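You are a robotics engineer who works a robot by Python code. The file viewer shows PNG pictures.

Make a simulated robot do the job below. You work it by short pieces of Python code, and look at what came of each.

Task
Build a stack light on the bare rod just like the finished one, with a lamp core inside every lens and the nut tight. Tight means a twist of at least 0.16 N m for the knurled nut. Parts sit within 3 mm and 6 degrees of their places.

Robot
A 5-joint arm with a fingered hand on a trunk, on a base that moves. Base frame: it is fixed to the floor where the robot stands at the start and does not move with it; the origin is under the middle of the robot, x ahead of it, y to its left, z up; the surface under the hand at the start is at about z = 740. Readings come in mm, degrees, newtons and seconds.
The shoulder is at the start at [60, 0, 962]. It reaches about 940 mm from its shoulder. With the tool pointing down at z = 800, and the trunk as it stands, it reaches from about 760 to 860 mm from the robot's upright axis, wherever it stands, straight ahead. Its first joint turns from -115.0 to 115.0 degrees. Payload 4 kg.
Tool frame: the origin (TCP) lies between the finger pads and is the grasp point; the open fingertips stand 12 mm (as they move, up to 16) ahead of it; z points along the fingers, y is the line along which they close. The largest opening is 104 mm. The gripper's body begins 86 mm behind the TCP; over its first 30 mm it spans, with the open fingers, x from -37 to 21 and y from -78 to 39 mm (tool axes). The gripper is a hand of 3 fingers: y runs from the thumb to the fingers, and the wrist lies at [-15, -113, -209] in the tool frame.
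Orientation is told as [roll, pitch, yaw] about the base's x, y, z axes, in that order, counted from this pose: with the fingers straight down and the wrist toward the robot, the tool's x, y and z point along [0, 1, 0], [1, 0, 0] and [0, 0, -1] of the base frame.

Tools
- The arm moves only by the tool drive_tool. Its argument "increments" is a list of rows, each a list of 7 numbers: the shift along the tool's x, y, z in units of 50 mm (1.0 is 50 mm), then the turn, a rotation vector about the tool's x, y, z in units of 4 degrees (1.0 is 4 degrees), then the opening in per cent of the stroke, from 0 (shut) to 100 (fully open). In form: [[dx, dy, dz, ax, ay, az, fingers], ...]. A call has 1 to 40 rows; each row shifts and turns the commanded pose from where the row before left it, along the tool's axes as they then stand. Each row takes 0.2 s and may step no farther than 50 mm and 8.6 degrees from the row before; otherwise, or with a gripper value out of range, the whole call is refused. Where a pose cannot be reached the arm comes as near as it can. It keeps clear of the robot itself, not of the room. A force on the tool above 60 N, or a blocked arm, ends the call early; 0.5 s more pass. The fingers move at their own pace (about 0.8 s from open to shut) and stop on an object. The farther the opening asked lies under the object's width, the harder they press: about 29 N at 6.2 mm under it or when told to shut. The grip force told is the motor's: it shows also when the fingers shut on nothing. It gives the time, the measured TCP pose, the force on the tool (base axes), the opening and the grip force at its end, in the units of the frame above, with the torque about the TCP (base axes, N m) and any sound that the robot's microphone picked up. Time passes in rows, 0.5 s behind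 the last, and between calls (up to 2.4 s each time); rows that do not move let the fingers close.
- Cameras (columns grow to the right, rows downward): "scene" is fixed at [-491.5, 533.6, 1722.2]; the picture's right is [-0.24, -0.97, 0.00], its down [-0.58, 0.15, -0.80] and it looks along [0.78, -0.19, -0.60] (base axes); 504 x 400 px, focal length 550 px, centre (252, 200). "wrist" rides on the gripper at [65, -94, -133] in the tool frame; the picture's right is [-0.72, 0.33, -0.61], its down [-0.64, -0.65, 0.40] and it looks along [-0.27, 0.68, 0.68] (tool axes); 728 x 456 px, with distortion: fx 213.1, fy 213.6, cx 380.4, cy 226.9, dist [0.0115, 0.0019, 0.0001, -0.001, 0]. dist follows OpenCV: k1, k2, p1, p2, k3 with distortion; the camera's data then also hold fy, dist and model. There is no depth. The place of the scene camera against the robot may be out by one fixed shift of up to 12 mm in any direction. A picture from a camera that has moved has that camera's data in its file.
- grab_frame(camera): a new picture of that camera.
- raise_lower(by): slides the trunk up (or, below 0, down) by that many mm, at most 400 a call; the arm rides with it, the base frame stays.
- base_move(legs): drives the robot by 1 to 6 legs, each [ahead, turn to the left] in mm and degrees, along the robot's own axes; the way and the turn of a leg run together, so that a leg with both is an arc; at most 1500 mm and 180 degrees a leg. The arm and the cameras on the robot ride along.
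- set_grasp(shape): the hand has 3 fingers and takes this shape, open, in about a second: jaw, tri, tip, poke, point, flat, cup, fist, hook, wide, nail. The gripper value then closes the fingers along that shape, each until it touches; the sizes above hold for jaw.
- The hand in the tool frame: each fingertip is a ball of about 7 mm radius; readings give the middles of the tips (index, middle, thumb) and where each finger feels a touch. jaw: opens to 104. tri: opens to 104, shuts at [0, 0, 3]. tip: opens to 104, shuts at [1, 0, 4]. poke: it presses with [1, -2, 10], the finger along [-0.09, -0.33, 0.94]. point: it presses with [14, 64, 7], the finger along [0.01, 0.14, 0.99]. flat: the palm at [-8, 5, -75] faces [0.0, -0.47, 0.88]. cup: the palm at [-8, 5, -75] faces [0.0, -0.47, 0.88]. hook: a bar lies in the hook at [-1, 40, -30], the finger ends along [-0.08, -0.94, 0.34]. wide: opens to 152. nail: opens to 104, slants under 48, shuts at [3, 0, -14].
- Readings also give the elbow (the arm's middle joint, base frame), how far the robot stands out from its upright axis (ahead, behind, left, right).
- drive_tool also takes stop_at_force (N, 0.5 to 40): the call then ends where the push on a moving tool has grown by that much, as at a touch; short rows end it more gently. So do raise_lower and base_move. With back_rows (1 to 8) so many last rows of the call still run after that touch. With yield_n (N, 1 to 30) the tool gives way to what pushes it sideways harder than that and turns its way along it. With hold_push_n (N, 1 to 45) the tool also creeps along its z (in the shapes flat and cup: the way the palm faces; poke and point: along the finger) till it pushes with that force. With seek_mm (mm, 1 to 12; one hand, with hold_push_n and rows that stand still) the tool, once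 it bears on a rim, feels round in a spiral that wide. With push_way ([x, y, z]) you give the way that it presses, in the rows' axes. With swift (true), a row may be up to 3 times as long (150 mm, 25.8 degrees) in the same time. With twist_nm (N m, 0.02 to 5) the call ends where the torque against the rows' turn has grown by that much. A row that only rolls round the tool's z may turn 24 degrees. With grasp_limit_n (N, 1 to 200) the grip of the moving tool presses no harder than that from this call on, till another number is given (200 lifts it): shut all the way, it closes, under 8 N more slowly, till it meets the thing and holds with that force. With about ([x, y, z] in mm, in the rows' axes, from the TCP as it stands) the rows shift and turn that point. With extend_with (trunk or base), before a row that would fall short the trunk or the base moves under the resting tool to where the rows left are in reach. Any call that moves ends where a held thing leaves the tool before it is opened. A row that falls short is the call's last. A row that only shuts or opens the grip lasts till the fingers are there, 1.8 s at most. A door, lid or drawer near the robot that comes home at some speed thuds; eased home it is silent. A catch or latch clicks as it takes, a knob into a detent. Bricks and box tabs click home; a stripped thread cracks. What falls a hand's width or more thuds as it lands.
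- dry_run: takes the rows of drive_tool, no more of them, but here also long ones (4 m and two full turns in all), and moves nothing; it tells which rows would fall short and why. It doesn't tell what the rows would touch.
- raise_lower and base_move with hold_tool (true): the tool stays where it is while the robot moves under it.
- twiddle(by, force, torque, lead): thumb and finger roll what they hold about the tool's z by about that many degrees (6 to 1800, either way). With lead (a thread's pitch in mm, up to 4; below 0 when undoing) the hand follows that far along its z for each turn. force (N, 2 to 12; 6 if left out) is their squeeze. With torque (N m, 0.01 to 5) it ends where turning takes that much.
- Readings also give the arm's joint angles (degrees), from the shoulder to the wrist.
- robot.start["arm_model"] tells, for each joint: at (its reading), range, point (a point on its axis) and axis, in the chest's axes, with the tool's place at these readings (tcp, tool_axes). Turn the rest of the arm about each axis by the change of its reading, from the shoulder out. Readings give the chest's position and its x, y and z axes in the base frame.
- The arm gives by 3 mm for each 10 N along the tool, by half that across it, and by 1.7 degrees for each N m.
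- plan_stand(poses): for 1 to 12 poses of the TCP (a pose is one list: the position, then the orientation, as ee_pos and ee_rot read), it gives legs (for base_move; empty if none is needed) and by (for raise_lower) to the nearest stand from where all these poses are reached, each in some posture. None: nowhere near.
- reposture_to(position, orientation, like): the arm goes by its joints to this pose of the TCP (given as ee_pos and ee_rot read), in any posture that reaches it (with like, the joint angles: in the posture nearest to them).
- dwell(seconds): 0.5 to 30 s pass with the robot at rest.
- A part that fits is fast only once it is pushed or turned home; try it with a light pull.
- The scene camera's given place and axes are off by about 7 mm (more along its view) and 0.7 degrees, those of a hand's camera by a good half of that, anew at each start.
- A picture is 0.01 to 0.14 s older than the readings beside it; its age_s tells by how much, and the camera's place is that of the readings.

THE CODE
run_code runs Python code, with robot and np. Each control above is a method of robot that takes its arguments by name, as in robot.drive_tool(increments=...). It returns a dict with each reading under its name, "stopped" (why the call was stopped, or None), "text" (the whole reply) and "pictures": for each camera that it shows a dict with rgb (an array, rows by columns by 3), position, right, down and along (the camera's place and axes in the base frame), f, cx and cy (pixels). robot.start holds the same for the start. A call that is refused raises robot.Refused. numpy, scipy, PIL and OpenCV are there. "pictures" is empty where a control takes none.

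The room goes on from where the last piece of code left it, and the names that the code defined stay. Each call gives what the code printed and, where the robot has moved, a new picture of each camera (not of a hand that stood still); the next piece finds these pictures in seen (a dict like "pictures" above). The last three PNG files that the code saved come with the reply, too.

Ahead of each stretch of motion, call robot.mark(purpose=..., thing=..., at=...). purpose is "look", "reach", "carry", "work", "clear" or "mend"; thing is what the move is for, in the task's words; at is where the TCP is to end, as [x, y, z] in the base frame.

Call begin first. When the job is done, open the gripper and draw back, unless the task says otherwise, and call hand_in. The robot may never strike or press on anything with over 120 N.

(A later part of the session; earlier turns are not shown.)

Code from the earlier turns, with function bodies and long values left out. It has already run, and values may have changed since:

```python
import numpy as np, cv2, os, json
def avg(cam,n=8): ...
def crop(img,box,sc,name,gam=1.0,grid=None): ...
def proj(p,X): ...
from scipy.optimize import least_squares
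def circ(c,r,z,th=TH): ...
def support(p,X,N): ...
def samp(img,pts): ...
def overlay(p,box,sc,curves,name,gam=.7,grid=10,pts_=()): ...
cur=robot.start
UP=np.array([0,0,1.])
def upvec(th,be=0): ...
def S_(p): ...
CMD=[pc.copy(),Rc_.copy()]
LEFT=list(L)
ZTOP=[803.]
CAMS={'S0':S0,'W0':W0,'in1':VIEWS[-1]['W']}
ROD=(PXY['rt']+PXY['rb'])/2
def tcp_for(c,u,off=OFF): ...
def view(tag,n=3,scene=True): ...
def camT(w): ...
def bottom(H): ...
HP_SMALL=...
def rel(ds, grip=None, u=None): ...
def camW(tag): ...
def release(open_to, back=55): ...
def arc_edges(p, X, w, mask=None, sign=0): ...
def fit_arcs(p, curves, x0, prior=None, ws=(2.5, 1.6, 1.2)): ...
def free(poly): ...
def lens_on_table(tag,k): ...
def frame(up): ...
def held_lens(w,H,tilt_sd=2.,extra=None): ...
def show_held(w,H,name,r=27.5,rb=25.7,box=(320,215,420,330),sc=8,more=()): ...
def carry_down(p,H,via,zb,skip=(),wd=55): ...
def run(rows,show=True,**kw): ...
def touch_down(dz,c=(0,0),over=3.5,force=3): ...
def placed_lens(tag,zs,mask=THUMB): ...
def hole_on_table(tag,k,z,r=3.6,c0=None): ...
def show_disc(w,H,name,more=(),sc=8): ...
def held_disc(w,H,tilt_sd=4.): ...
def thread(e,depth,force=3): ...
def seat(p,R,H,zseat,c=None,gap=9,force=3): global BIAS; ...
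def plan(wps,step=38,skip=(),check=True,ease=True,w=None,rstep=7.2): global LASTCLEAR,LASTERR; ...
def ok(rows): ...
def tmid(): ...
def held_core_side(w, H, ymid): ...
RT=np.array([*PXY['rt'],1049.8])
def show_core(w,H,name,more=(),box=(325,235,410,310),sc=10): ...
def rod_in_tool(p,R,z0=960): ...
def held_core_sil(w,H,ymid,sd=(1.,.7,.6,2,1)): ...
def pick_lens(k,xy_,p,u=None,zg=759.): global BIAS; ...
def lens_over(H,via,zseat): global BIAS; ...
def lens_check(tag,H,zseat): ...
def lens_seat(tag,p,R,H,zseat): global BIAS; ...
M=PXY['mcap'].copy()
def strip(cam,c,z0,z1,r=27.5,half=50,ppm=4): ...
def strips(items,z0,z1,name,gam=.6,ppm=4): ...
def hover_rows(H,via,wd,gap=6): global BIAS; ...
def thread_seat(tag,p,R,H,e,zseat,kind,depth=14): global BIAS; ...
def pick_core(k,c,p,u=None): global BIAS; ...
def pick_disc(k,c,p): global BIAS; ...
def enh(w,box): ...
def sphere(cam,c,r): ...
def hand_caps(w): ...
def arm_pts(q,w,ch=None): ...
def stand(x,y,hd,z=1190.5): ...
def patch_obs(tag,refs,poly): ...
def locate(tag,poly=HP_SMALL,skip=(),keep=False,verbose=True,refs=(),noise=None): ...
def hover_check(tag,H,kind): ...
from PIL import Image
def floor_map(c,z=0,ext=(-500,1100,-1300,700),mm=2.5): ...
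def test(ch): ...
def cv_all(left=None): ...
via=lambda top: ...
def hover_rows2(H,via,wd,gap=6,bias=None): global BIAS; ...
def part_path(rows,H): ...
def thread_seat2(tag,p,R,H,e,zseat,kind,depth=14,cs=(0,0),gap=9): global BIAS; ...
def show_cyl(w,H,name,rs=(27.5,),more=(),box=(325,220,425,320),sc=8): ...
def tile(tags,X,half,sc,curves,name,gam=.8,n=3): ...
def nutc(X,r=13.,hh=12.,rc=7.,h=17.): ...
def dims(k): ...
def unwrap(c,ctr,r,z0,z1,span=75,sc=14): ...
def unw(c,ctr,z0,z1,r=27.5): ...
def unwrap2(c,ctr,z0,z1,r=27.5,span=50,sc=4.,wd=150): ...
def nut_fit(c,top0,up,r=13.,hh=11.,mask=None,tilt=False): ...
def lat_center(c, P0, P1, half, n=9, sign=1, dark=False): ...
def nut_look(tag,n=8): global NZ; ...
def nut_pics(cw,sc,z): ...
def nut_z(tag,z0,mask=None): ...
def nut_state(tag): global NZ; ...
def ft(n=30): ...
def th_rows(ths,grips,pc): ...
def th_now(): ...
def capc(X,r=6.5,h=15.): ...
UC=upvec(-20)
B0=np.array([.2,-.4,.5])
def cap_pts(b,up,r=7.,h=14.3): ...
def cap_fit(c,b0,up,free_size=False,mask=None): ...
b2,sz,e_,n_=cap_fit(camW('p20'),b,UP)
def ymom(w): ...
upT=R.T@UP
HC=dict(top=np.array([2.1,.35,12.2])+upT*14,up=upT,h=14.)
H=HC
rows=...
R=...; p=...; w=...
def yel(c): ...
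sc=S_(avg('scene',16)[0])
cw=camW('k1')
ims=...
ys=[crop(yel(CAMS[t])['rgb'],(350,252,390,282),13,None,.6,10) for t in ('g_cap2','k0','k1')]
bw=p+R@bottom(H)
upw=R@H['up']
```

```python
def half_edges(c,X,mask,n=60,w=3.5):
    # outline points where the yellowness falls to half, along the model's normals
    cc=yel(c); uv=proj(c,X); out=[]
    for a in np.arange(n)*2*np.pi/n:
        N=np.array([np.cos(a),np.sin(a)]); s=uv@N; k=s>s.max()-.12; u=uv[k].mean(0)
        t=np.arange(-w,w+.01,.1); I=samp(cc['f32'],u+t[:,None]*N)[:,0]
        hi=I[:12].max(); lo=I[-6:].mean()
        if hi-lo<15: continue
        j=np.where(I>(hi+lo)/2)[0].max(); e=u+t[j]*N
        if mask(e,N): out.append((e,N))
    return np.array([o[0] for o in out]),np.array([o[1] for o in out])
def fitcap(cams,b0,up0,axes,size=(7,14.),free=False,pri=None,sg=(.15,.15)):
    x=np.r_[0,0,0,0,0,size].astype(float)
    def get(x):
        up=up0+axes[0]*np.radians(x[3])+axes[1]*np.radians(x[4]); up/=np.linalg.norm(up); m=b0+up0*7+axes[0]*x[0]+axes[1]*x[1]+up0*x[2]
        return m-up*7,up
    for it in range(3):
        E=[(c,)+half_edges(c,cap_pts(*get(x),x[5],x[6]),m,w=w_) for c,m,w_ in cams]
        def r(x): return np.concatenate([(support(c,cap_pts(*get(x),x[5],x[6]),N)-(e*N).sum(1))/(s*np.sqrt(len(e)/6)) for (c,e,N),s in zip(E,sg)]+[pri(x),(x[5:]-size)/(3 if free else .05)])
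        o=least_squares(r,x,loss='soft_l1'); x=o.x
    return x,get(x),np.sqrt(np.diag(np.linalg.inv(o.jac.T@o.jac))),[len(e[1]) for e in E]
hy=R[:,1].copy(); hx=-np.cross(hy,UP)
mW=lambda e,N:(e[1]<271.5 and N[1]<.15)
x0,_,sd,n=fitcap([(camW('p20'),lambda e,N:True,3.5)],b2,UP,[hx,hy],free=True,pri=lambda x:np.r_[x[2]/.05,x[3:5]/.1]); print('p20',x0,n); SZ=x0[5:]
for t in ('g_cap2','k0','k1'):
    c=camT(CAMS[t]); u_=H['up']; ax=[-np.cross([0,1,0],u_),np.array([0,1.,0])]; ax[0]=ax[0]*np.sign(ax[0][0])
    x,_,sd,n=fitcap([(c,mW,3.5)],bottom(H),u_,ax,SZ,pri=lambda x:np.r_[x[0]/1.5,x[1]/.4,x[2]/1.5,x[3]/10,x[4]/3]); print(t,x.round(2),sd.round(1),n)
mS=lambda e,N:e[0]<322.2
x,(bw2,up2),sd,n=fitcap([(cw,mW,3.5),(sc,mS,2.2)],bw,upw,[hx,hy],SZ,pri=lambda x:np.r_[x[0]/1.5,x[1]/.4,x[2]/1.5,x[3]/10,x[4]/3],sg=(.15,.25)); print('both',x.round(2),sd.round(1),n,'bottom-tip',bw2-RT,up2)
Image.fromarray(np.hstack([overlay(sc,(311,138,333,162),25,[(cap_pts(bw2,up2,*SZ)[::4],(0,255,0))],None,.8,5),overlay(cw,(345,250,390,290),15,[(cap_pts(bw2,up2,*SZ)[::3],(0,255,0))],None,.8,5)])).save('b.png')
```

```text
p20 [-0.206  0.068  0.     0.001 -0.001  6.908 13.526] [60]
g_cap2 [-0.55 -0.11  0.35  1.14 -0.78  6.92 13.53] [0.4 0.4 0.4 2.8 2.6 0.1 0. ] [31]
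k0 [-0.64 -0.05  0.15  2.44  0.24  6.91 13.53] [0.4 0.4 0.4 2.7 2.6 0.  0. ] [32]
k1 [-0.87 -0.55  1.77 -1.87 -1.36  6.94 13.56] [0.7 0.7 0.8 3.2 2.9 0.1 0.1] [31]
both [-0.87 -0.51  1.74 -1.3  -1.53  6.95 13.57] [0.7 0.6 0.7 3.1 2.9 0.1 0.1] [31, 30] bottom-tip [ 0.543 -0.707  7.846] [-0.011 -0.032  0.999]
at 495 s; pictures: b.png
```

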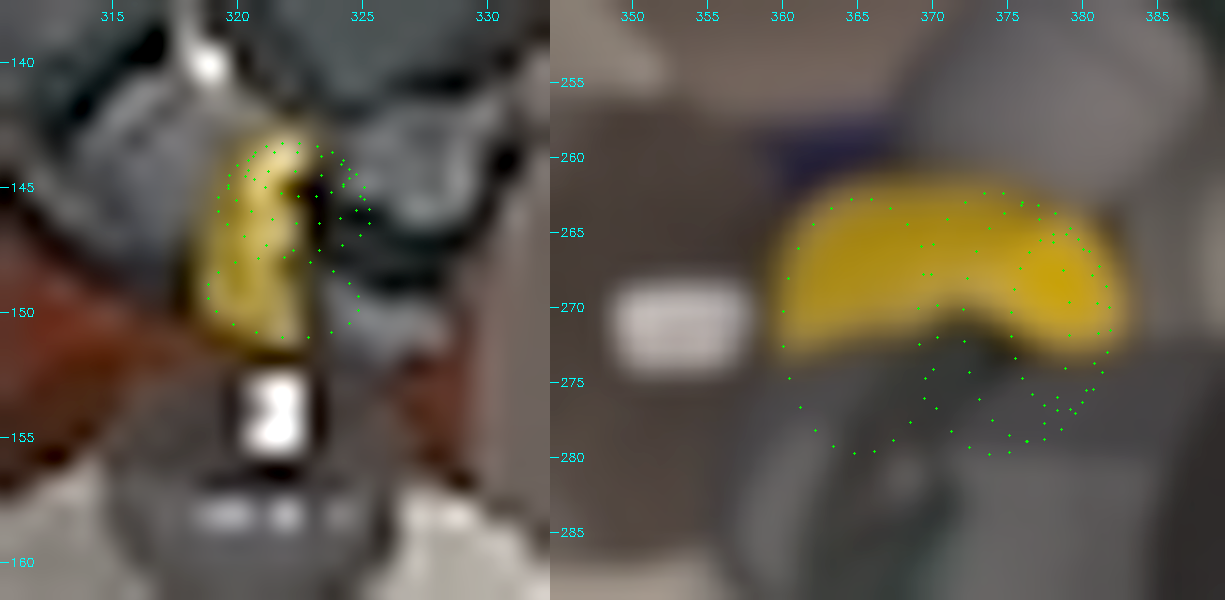

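```python
BIAS=CMD[0]-p
bw3=bw2+.8*np.array([.93,-.36,-.73]); H=dict(top=R.T@(bw3+up2*14-p),up=R.T@up2,h=14.); e=bw3-RT; print(e)
c=np.array([-e[0],-e[1],0])+.3*np.r_[BIAS[:2]-[-.5,-.45],0]
r=run(rel([c-[0,0,z] for z in (1,3,5,6.5,8,9.5,11,12.5,14)]),stop_at_force=2)
w,s_=view('k2',n=10); p,R=locate('k2',HP_SMALL,refs=['k1'],noise=[1.,.15]); print(p,CMD[0]-p,cur['fingertips'],cur['touch'],ymom(w))
cw=camW('k2'); sc=S_(s_); bw=p+R@bottom(H); print('bottom-tip if unmoved',bw-RT)
x,(bw2,up2),sd,n=fitcap([(cw,mW,3.5),(sc,mS,2.2)],bw,R@H['up'],[hx,hy],SZ,pri=lambda x:np.r_[x[0]/1.,x[1]/.4,x[2]/1.5,x[3]/10,x[4]/3],sg=(.15,.25)); print('both',x.round(2),sd.round(1),n,'bottom-tip',bw2-RT,up2)
Image.fromarray(np.hstack([overlay(sc,(311,140,333,164),25,[(cap_pts(bw2,up2,*SZ)[::4],(0,255,0))],None,.8,5),overlay(cw,(345,250,390,290),15,[(cap_pts(bw2,up2,*SZ)[::3],(0,255,0)),(circ(RT[:2],13,1043.6),(255,255,0))],None,.8,5)])).save('b.png')
```

```text
[ 1.287 -0.995  7.262]
t 497.4 pos [511.6, 142.2, 1055.8] [-20.0, 0.0, 27.1] F [0.0, 0.2, 1.5] T [0.02, -0.01, 0.0] open 10.9 ff 7.7 touch [[0.0, 9.0, 4.4], None, [-1.1, -6.4, 3.6]] | STOP: stopped in row 9: the force on the tool changed by as much as was aske  cmd-meas [-0.318 -1.398 -0.686]
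  locate k2 d [ 0.014 -0.249 -0.086 -0.028 -0.009  0.087] marks ['s1', 's2'] ['c1', 'purple'] rod 0 rms 0.45
[ 511.553  141.819 1055.607] [-0.271 -1.017 -0.493] [[0.8, 11.8, 4.1], [-9.0, -1.7, -58.6], [-0.6, -11.1, 2.2]] [[0.0, 9.0, 4.4], None, [-1.1, -6.4, 3.6]] [372.668 266.963]
bottom-tip if unmoved [-0.709  1.062 -5.211]
both [ 0.12 -0.31  0.83 -1.03 -1.    6.93 13.56] [0.5 0.4 0.5 3.3 2.8 0.1 0.1] [30, 37] bottom-tip [-0.995  1.167 -4.371] [-0.02  -0.057  0.998]
at 497 s; pictures: scene, wrist, b.png
```

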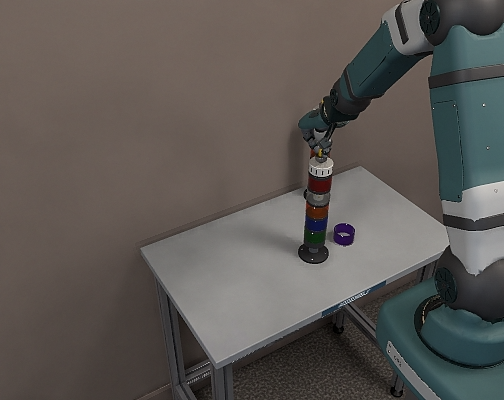

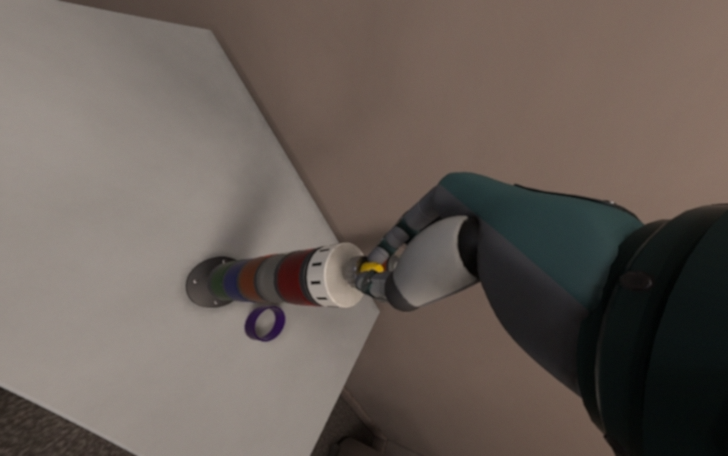

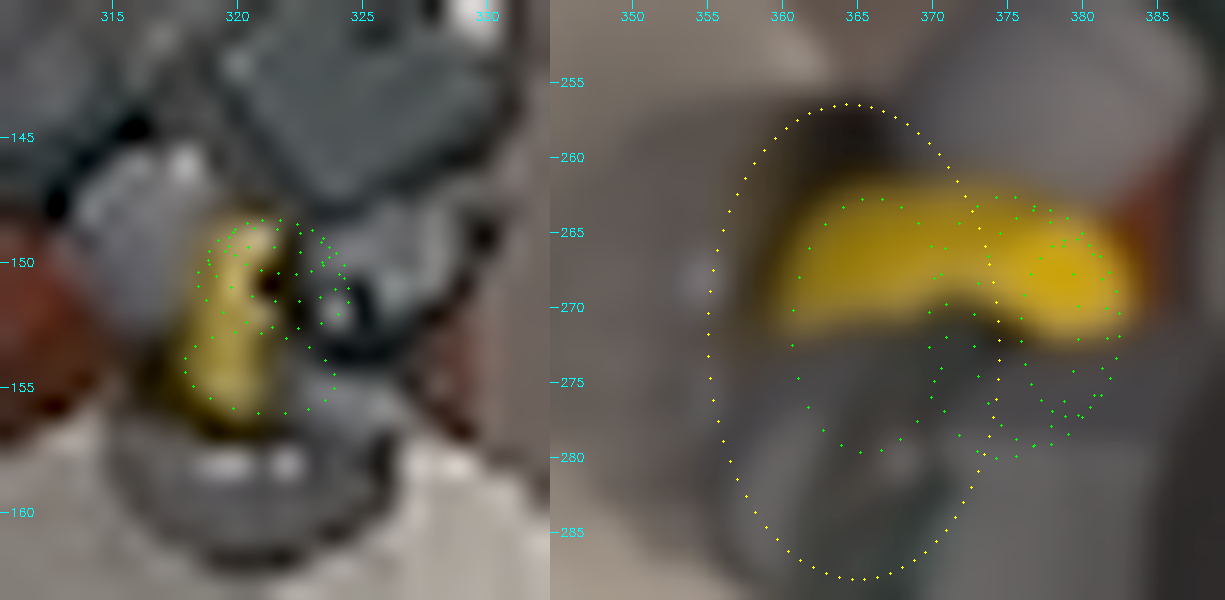

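```python
BIAS=CMD[0]-p; P3=p.copy()
robot.mark(purpose='work',thing='cap',at=[float(v) for v in p+[.8,-.8,-2]])
r=run(rel([[.8,-.8,-z] for z in (.3,1,2,3,4,5)]),stop_at_force=8); print(r['text'])
w,s_=view('k3',n=10); p,R=locate('k3',HP_SMALL,refs=['k1'],noise=[1.,.15]); print(p,CMD[0]-p,ymom(w))
cw=camW('k3'); sc=S_(s_); bw=p+R@bottom(H); print('bottom-tip if unmoved',bw-RT)
x,(bw2,up2),sd,n=fitcap([(cw,mW,3.5),(sc,mS,2.2)],np.array([*RT[:2],1044.]),UP,[hx,hy],SZ,pri=lambda x:np.r_[x[0]/.7,x[1]/.7,x[2]/2,x[3]/6,x[4]/4],sg=(.15,.25)); print('both',x.round(2),sd.round(1),n,'bottom-tip',bw2-RT,up2)
Image.fromarray(np.hstack([overlay(sc,(311,140,333,164),25,[(cap_pts(bw2,up2,*SZ)[::4],(0,255,0))],None,.8,5),overlay(cw,(345,250,390,290),15,[(cap_pts(bw2,up2,*SZ)[::3],(0,255,0)),(circ(RT[:2],13,1043.6),(255,255,0))],None,.8,5)])).save('b.png')
```

```text
t 499.4 pos [513.4, 141.1, 1054.4] [-20.1, -0.3, 27.1] F [0.0, 1.4, 1.5] T [0.01, -0.03, -0.01] open 11.9 ff 13.2 touch [[1.1, 7.8, 3.0], None, [-0.2, -6.3, 3.2]] | STOP: stopped in row 6: the force on the tool changed by as much as was aske  cmd-meas [-1.235 -1.149  0.152]
t: 499.4
ee_pos: [513.4, 141.1, 1054.4]
ee_rot: [-20.1, -0.3, 27.1]
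force: [0.0, 1.4, 1.5]
torque: [0.01, -0.03, -0.01]
opening: 11.9
finger_force: 13.2
shape: tip
fingertips: [[2.1, 9.2, 2.8], [-9.0, -1.7, -58.6], [0.4, -11.3, 2.0]]
touch: [[1.1, 7.8, 3.0], -, [-0.2, -6.3, 3.2]]
joint angles: [105.2, 21.9, 0.0, 115.2, 0.0, 1.4, -31.1]
elbow: [117.4, 127.4, 1489.2]
joints allow a turn about the tool's z of: [0.0, 0.0]
trunk travel left (down, up): [-704.0, 286.0]
robot x, y, heading: [-28.7, 64.5, 108.1]
stands out: [286.0, 286.0, 326.0, 576.0]
chest position: [-25.9, 62.1, 1189.8]
chest axes: [[-0.309, 0.9511, 0.0], [-0.9511, -0.309, 0.0], [0.0, 0.0, 1.0]]
stopped in row 6: the force on the tool changed by as much as was asked; the commanded pose now lies on the row's line, as far along as the tool got
  locate k3 d [-0.154  0.362  0.155 -0.045  0.043  0.051] marks ['s1', 's2'] ['cap', 'c1', 'purple'] rod 0 rms 1.96
[ 513.111  140.321 1054.8  ] [-0.947 -0.37  -0.248] [372.306 266.599]
bottom-tip if unmoved [ 0.877 -0.417 -6.019]
both [ 0.49 -1.06  1.63 -4.05 -3.03  6.95 13.58] [0.7 0.7 0.8 4.1 3.6 0.1 0.1] [30, 31] bottom-tip [-1.06   0.555 -4.142] [-0.015 -0.087  0.996]
at 499 s; pictures: scene, wrist, b.png
```

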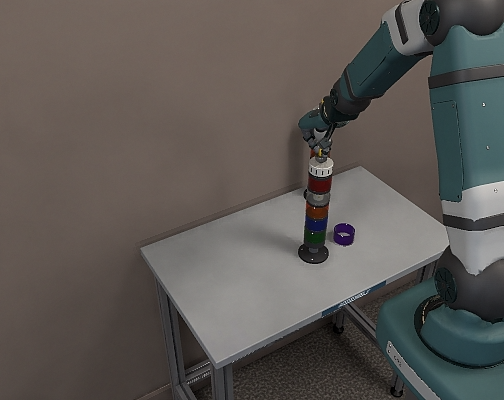

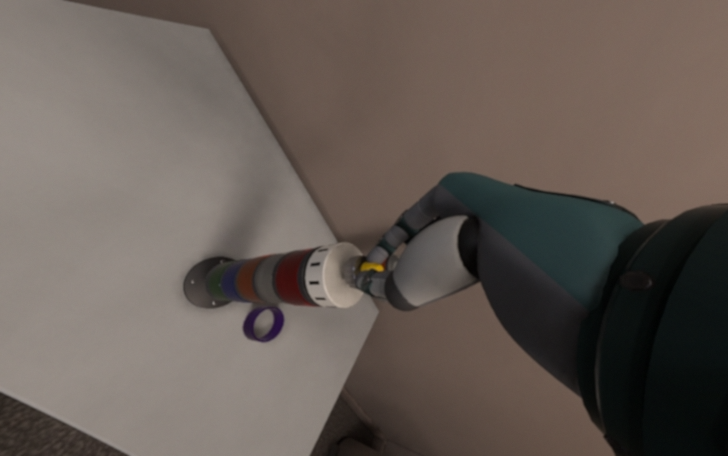

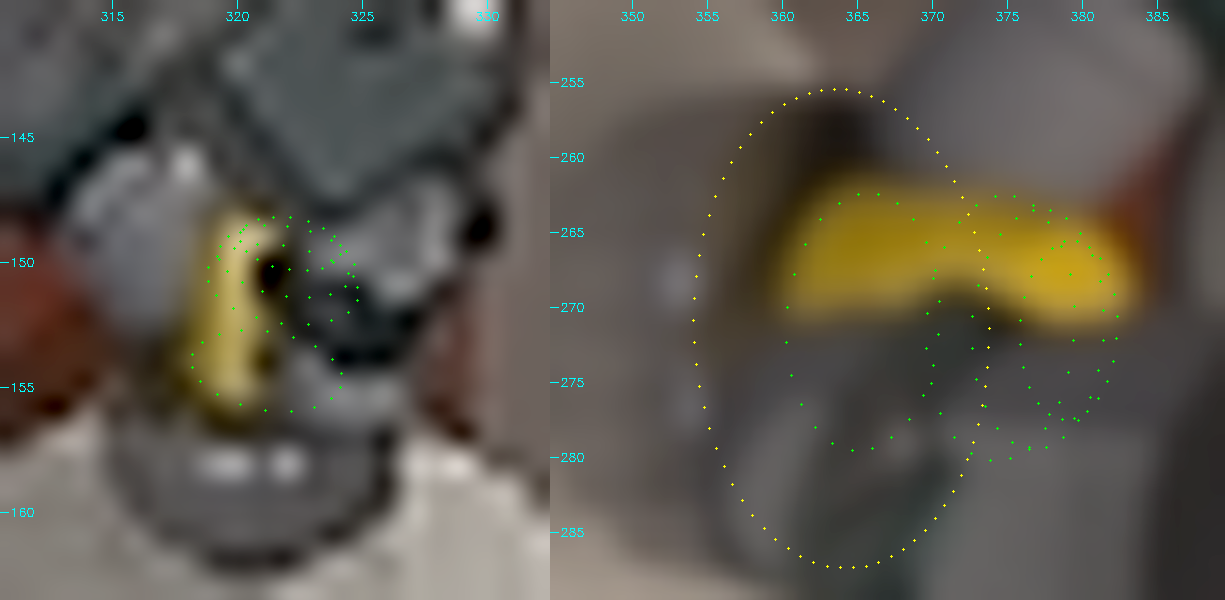

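```python
BIAS=CMD[0]-p
robot.mark(purpose='clear',thing='cap',at=[float(v) for v in p+[0,0,26]])
run(rel([[0,0,.3],[0,0,.5]],grip=27))
run(rel([[0,0,3],[0,0,10],[0,0,19],[0,0,25],[0,0,27]],grip=27))
w,s_=view('k4',n=12); p,R=locate('k4',HP_SMALL,noise=[1.,.15]); print(p,CMD[0]-p)
cw=camW('k4'); sc=S_(avg('scene',16)[0])
x,(bw2,up2),sd,n=fitcap([(cw,lambda e,N:True,3.5),(sc,lambda e,N:True,2.2)],np.array([*RT[:2],1044.]),UP,[hx,hy],SZ,pri=lambda x:np.r_[x[0]/.7,x[1]/.7,x[2]/3,x[3]/8,x[4]/8],sg=(.15,.25)); print('both',x.round(2),sd.round(1),n,'bottom-tip',bw2-RT,up2)
Image.fromarray(np.hstack([overlay(sc,(309,140,335,168),22,[(cap_pts(bw2,up2,*SZ)[::4],(0,255,0))],None,.8,5),overlay(cw,(320,250,376,294),14,[(cap_pts(bw2,up2,*SZ)[::3],(0,255,0)),(circ(RT[:2],13,1043.6),(255,255,0))],None,.8,5)])).save('b.png')
Image.fromarray(np.hstack([crop(sc['rgb'],(309,140,335,168),22,None,.8,5),crop(cw['rgb'],(320,250,376,294),14,None,.8,5)])).save('a.png')
```

```text
t 500.3 pos [511.7, 139.2, 1056.3] [-20.1, -0.2, 27.1] F [-0.7, -0.3, 0.4] T [-0.03, 0.02, -0.01] open 27.2 ff 0.0 touch None    cmd-meas [ 0.465  0.751 -1.248]
t 501.7 pos [512.4, 140.1, 1080.4] [-20.1, -0.2, 27.2] F [-0.7, -0.4, -0.6] T [-0.01, 0.0, -0.05] open 30.2 ff 0.0 touch None    cmd-meas [-0.235 -0.149  1.652]
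  locate k4 d [-0.006  0.387 -0.115  0.056  0.014  0.042] marks ['s1', 's2'] [] rod 0 rms 0.08
[ 512.331  140.504 1080.26 ] [-0.167 -0.554  1.791]
both [ 0.47 -0.2   0.12  2.95 -3.49  6.92 13.52] [0.5 0.4 0.6 2.6 2.3 0.  0. ] [60, 60] bottom-tip [ 0.148  0.196 -5.662] [-0.077  0.018  0.997]
at 502 s; pictures: scene, wrist, b.png, a.png
```

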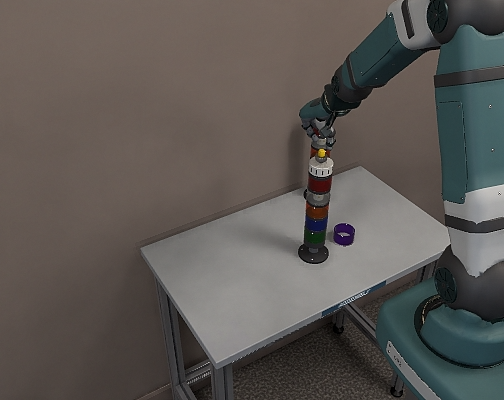

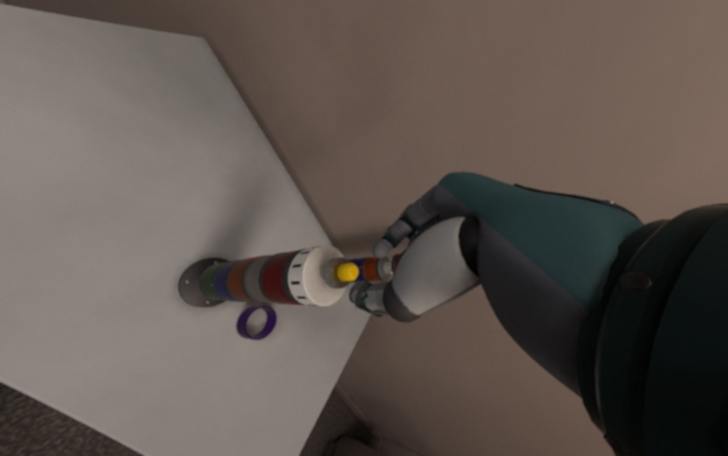

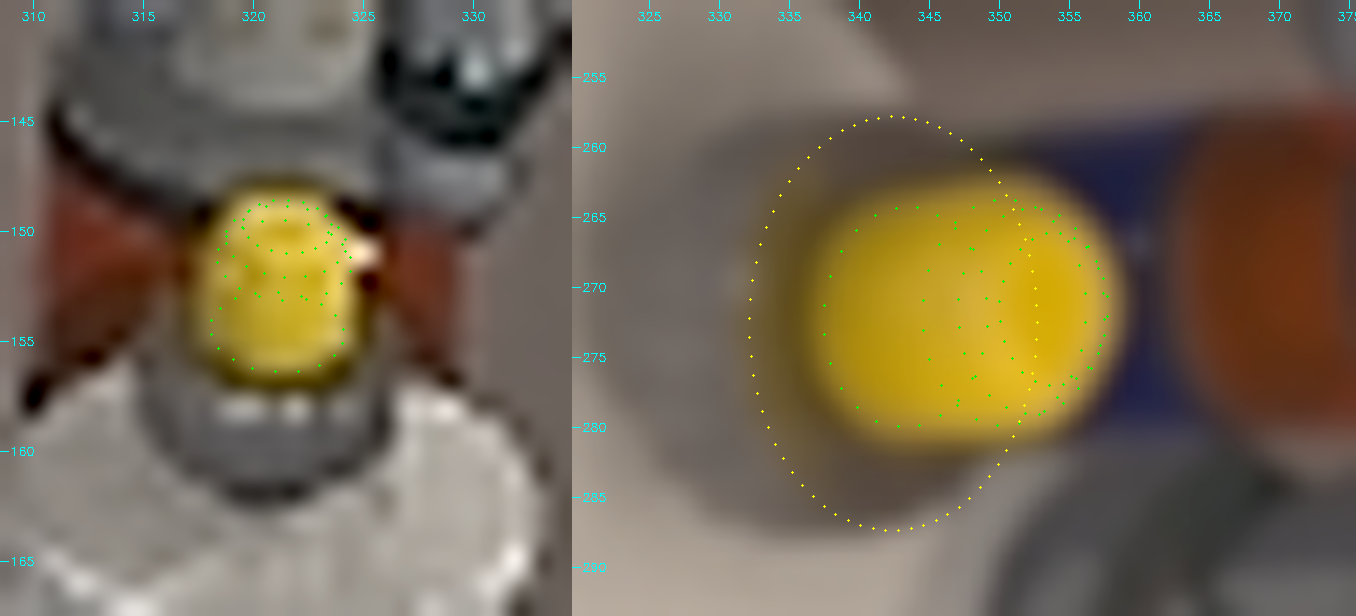

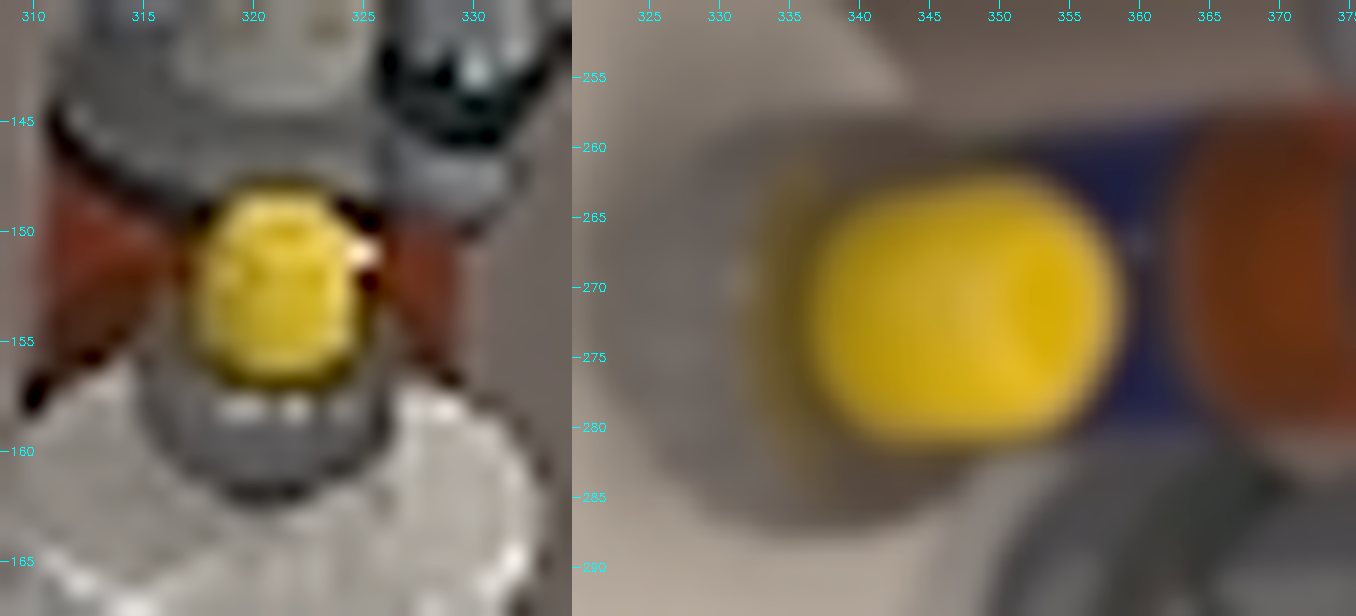

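```python
BIAS=.5*(CMD[0]-p)+.5*np.array([-.5,-.5,0.]); it=np.array(cur['fingertips'][0]); print(it)
g=tcp_for([*RT[:2],1057.7+7],UC,it); print(g,g-p)
robot.mark(purpose='work',thing='cap',at=[float(v) for v in g])
rows=plan([(g+[2,1,11],UC,None),(g+[0,0,5],UC,None)],step=9)
if ok(rows):
    run(rows)
    w,s_=view('k5',n=6); p,R=locate('k5',HP_SMALL,noise=[1.,.15]); it=np.array(cur['fingertips'][0]); e=p+R@it-[*RT[:2],1057.7+7]; print('tip error',e)
    overlay(camW('k5'),(345,225,410,290),13,[(cap_pts(bw2,UP,*SZ)[::3],(0,255,0))],'a.png',.8,10,[proj(camW('k5'),p+R@it)[0]]); crop(s_['rgb'],(305,130,345,170),18,'b.png',.8,10)
```

```text
[-0.5 21.3  2.7]
[ 494.632  129.767 1067.066] [-17.7   -10.737 -13.194]
rows 5 ikerr 0.00 clear [(10, 'rod', 'f1', 1.0), (17, 'stack', 'f1', 1.0), (207, 'model', 'f1', 0.0)]
t 503.2 pos [494.2, 130.1, 1072.0] [-20.2, -0.2, 26.2] F [0.1, -0.2, 1.1] T [0.01, -0.05, 0.02] open 30.2 ff 0.0 touch None    cmd-meas [ 0.098 -0.86   0.962]
  locate k5 d [-0.108  0.115 -0.097  0.02   0.025  0.007] marks ['s1', 's2'] [] rod 0 rms 0.07
tip error [-0.793 -0.262  4.96 ]
at 503 s; pictures: scene, wrist, a.png, b.png
```

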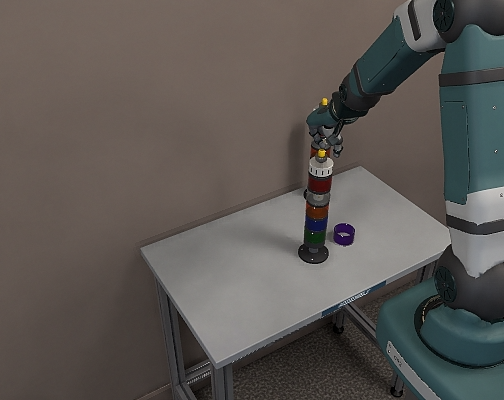

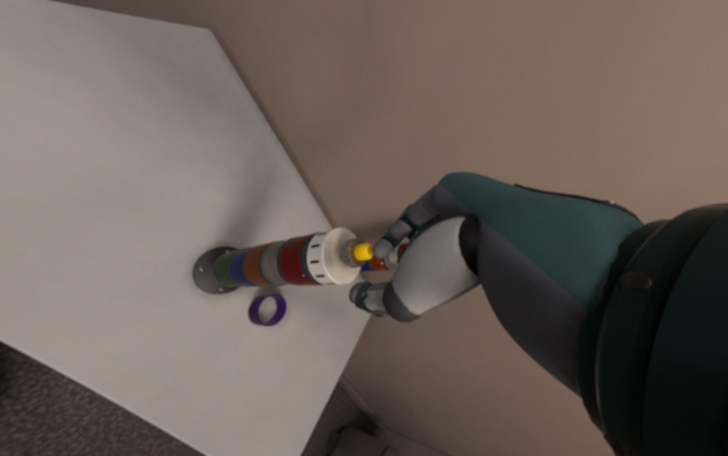

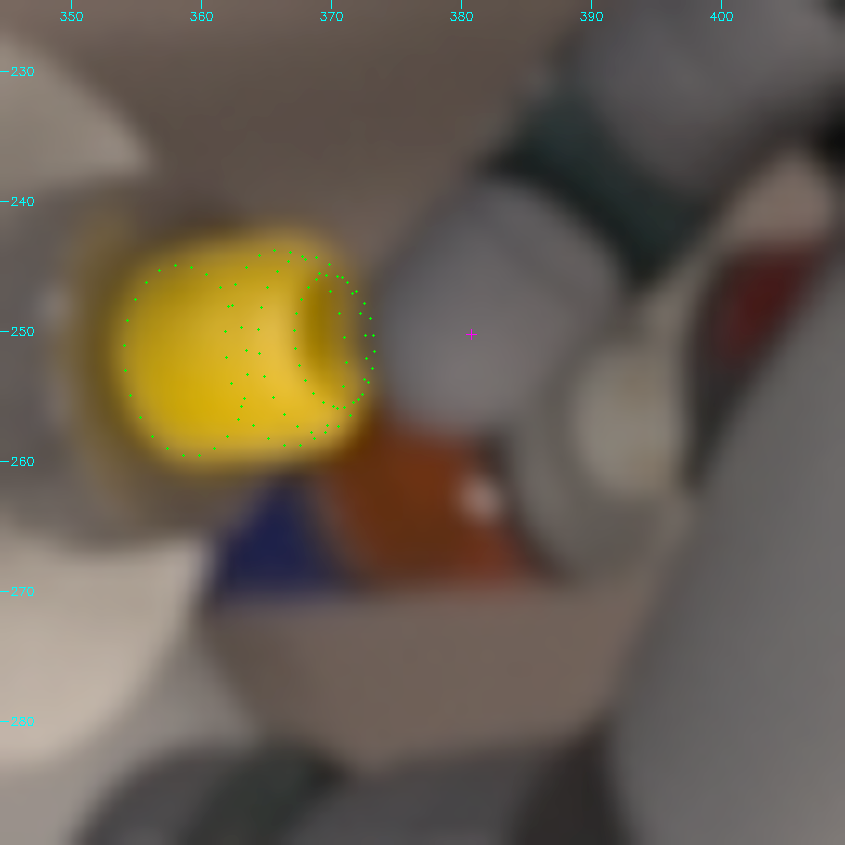

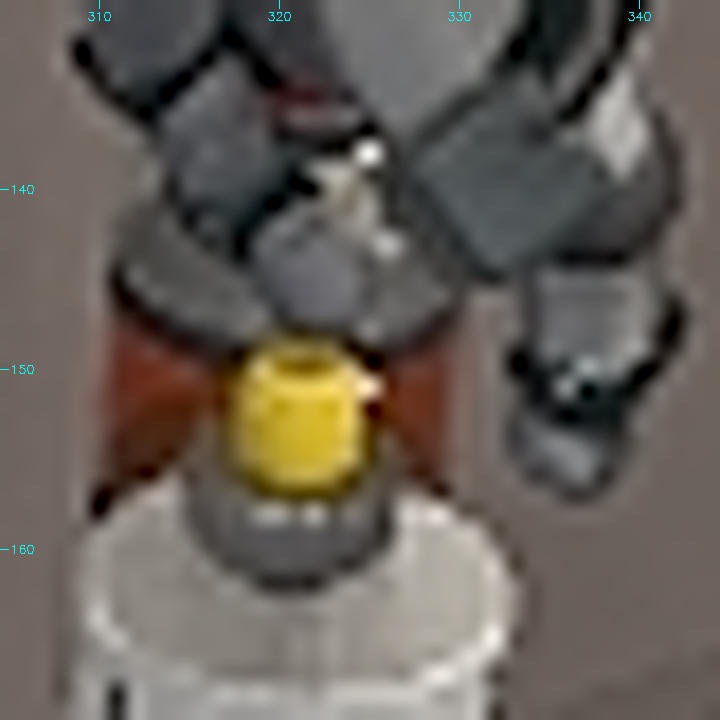

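```python
BIAS=CMD[0]-p
r=run(rel([[.8,.4,-z] for z in (1.5,3.5,5,6.5,8,9.5,11,12)]),stop_at_force=12); print(r['text'])
w,s_=view('k6',n=6); p,R=locate('k6',HP_SMALL,noise=[1.,.15])
overlay(camW('k6'),(345,225,410,290),13,[(cap_pts(bw2,UP,*SZ)[::3],(0,255,0))],'a.png',.8,10); crop(s_['rgb'],(305,130,345,170),18,'b.png',.8,10)
```

```text
t 505.2 pos [494.7, 130.5, 1070.5] [-20.3, -0.5, 26.1] F [-1.7, 1.0, 3.5] T [0.05, -0.03, 0.01] open 27.9 ff 0.1 touch [[3.6, 23.6, 12.6], None, None] | STOP: stopped in row 8: the force on the tool changed by as much as was aske ['heard: snap'] cmd-meas [ 0.016 -1.1   -1.107]
t: 505.2
ee_pos: [494.7, 130.5, 1070.5]
ee_rot: [-20.3, -0.5, 26.1]
force: [-1.7, 1.0, 3.5]
torque: [0.05, -0.03, 0.01]
opening: 27.9
finger_force: 0.1
shape: tip
fingertips: [[0.3, 21.2, 3.7], [-8.7, -3.4, -46.8], [-0.5, -22.4, 4.0]]
touch: [[3.6, 23.6, 12.6], -, -]
joint angles: [106.3, 17.8, 0.0, 118.7, 0.0, 1.6, -31.0]
elbow: [96.3, 123.5, 1499.6]
joints allow a turn about the tool's z of: [0.0, 0.0]
trunk travel left (down, up): [-704.0, 286.0]
robot x, y, heading: [-28.7, 64.5, 108.1]
stands out: [286.0, 286.0, 326.0, 560.0]
chest position: [-26.0, 62.1, 1189.9]
chest axes: [[-0.3091, 0.951, -0.0001], [-0.951, -0.3091, -0.0001], [-0.0001, 0.0, 1.0]]
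heard: snap
stopped in row 8: the force on the tool changed by as much as was asked; the commanded pose now lies on the row's line, as far along as the tool got
  locate k6 d [-0.059 -0.257  0.025 -0.029  0.005 -0.036] marks ['s1', 's2'] [] rod 0 rms 0.20
at 505 s; pictures: scene, wrist, a.png, b.png
```

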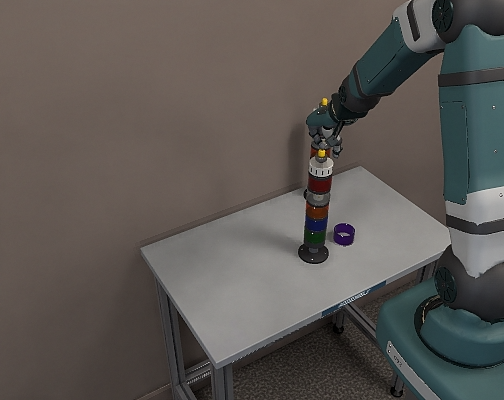

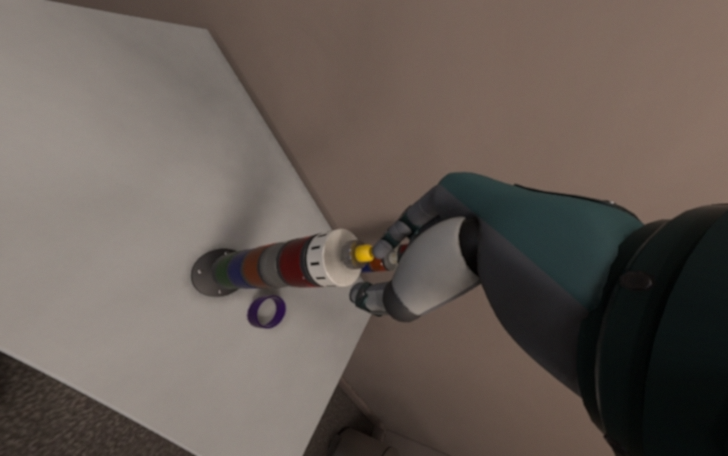

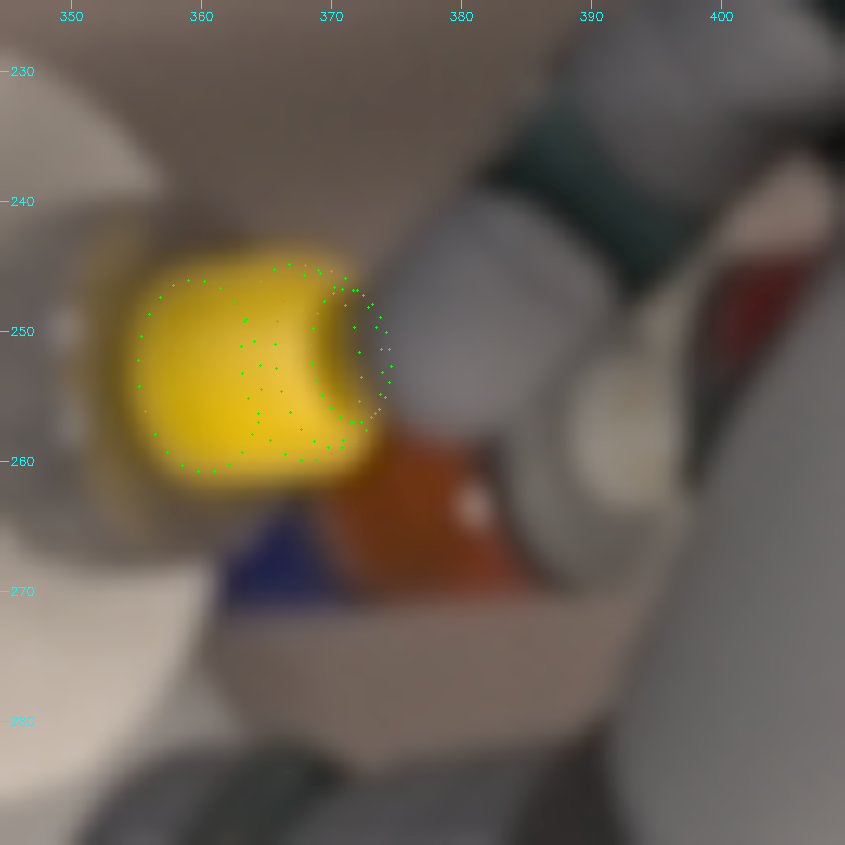

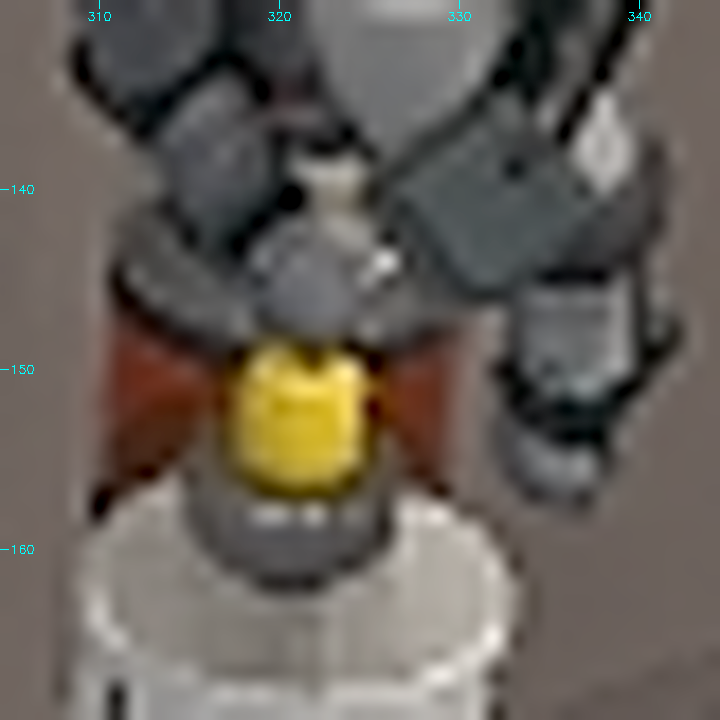

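```python
BIAS=CMD[0]-p; ZTOP[0]=1058
tgt=[425,215,1110]
robot.mark(purpose='clear',thing='stack light',at=tgt)
rows=plan([(p+[-2,1,22],UC,30),([465,160,1110],UC,50),(tgt,upvec(-10),70)],step=30)
if ok(rows): run(rows)
w,s_=view('f1',n=12); p,R=locate('f1',HP_SMALL,noise=[1.,.15]); print(cur['text'])
sc=S_(avg('scene',20)[0]); cw=camW('f1')
crop(sc['rgb'],(285,90,365,268),7,'a.png',.7,10)
Image.fromarray((255*(w['rgb']/255.)**.75).astype(np.uint8)).resize((1456,912),Image.LANCZOS).save('b.png')
x,(bw2,up2),sd,n=fitcap([(sc,lambda e,N:True,2.2)],np.array([*RT[:2],1044.]),UP,[hx,hy],SZ,pri=lambda x:np.r_[x[0]/.7,x[1]/.7,x[2]/3,x[3]/8,x[4]/8],sg=(.25,)); print('cap',x.round(2),sd.round(1),bw2,up2)
Image.fromarray(np.hstack([unwrap2(sc,M,770,1065),unwrap2(sc,ROD,770,1065),unwrap2(cw,ROD,770,1065),unwrap2(camW('k1'),ROD,770,1065),unwrap2(camW('n9'),ROD,770,1065)])).save('c.png')
```

```text
rows 7 ikerr 0.00 clear [(1, 'stack', 'f1', 0.0), (8, 'rod', 'f1', 0.0), (219, 'model', 'f1', 0.0), (273, 'wall', 'f1', 0.7)]
t 507.0 pos [423.9, 213.6, 1108.4] [-10.0, -0.1, 23.8] F [-0.7, -0.1, 0.2] T [0.01, 0.03, -0.02] open 74.0 ff 0.1 touch None    cmd-meas [1.193 0.399 0.938]
  locate f1 d [ 0.028 -0.268  0.101 -0.047 -0.015 -0.028] marks ['s1', 's2'] [] rod 0 rms 0.44
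t: 507.0
ee_pos: [423.9, 213.6, 1108.4]
ee_rot: [-10.0, -0.1, 23.8]
force: [-0.7, -0.1, 0.2]
torque: [0.01, 0.03, -0.02]
opening: 74.0
finger_force: 0.1
shape: tip
fingertips: [[-0.5, 42.1, 4.3], [-8.7, -3.4, -46.8], [0.1, -43.7, 3.4]]
joint angles: [97.1, 5.9, 0.0, 125.7, 0.0, 10.2, -16.3]
elbow: [25.3, 134.6, 1521.5]
joints allow a turn about the tool's z of: [0.0, 0.0]
trunk travel left (down, up): [-704.0, 286.0]
robot x, y, heading: [-28.7, 64.5, 108.1]
stands out: [286.0, 286.0, 326.0, 530.0]
chest position: [-25.7, 62.1, 1190.0]
chest axes: [[-0.3092, 0.951, 0.0], [-0.951, -0.3092, 0.0001], [0.0001, 0.0, 1.0]]
cap [ -1.5   -1.23   0.88  64.43 -54.34   6.84  13.53] [ 1.6  1.4  1.3 16.8 13.   0.1  0.1] [ 519.304  133.76  1047.941] [-0.763  0.319  0.563]
at 507 s; pictures: scene, wrist, a.png, b.png, c.png
```

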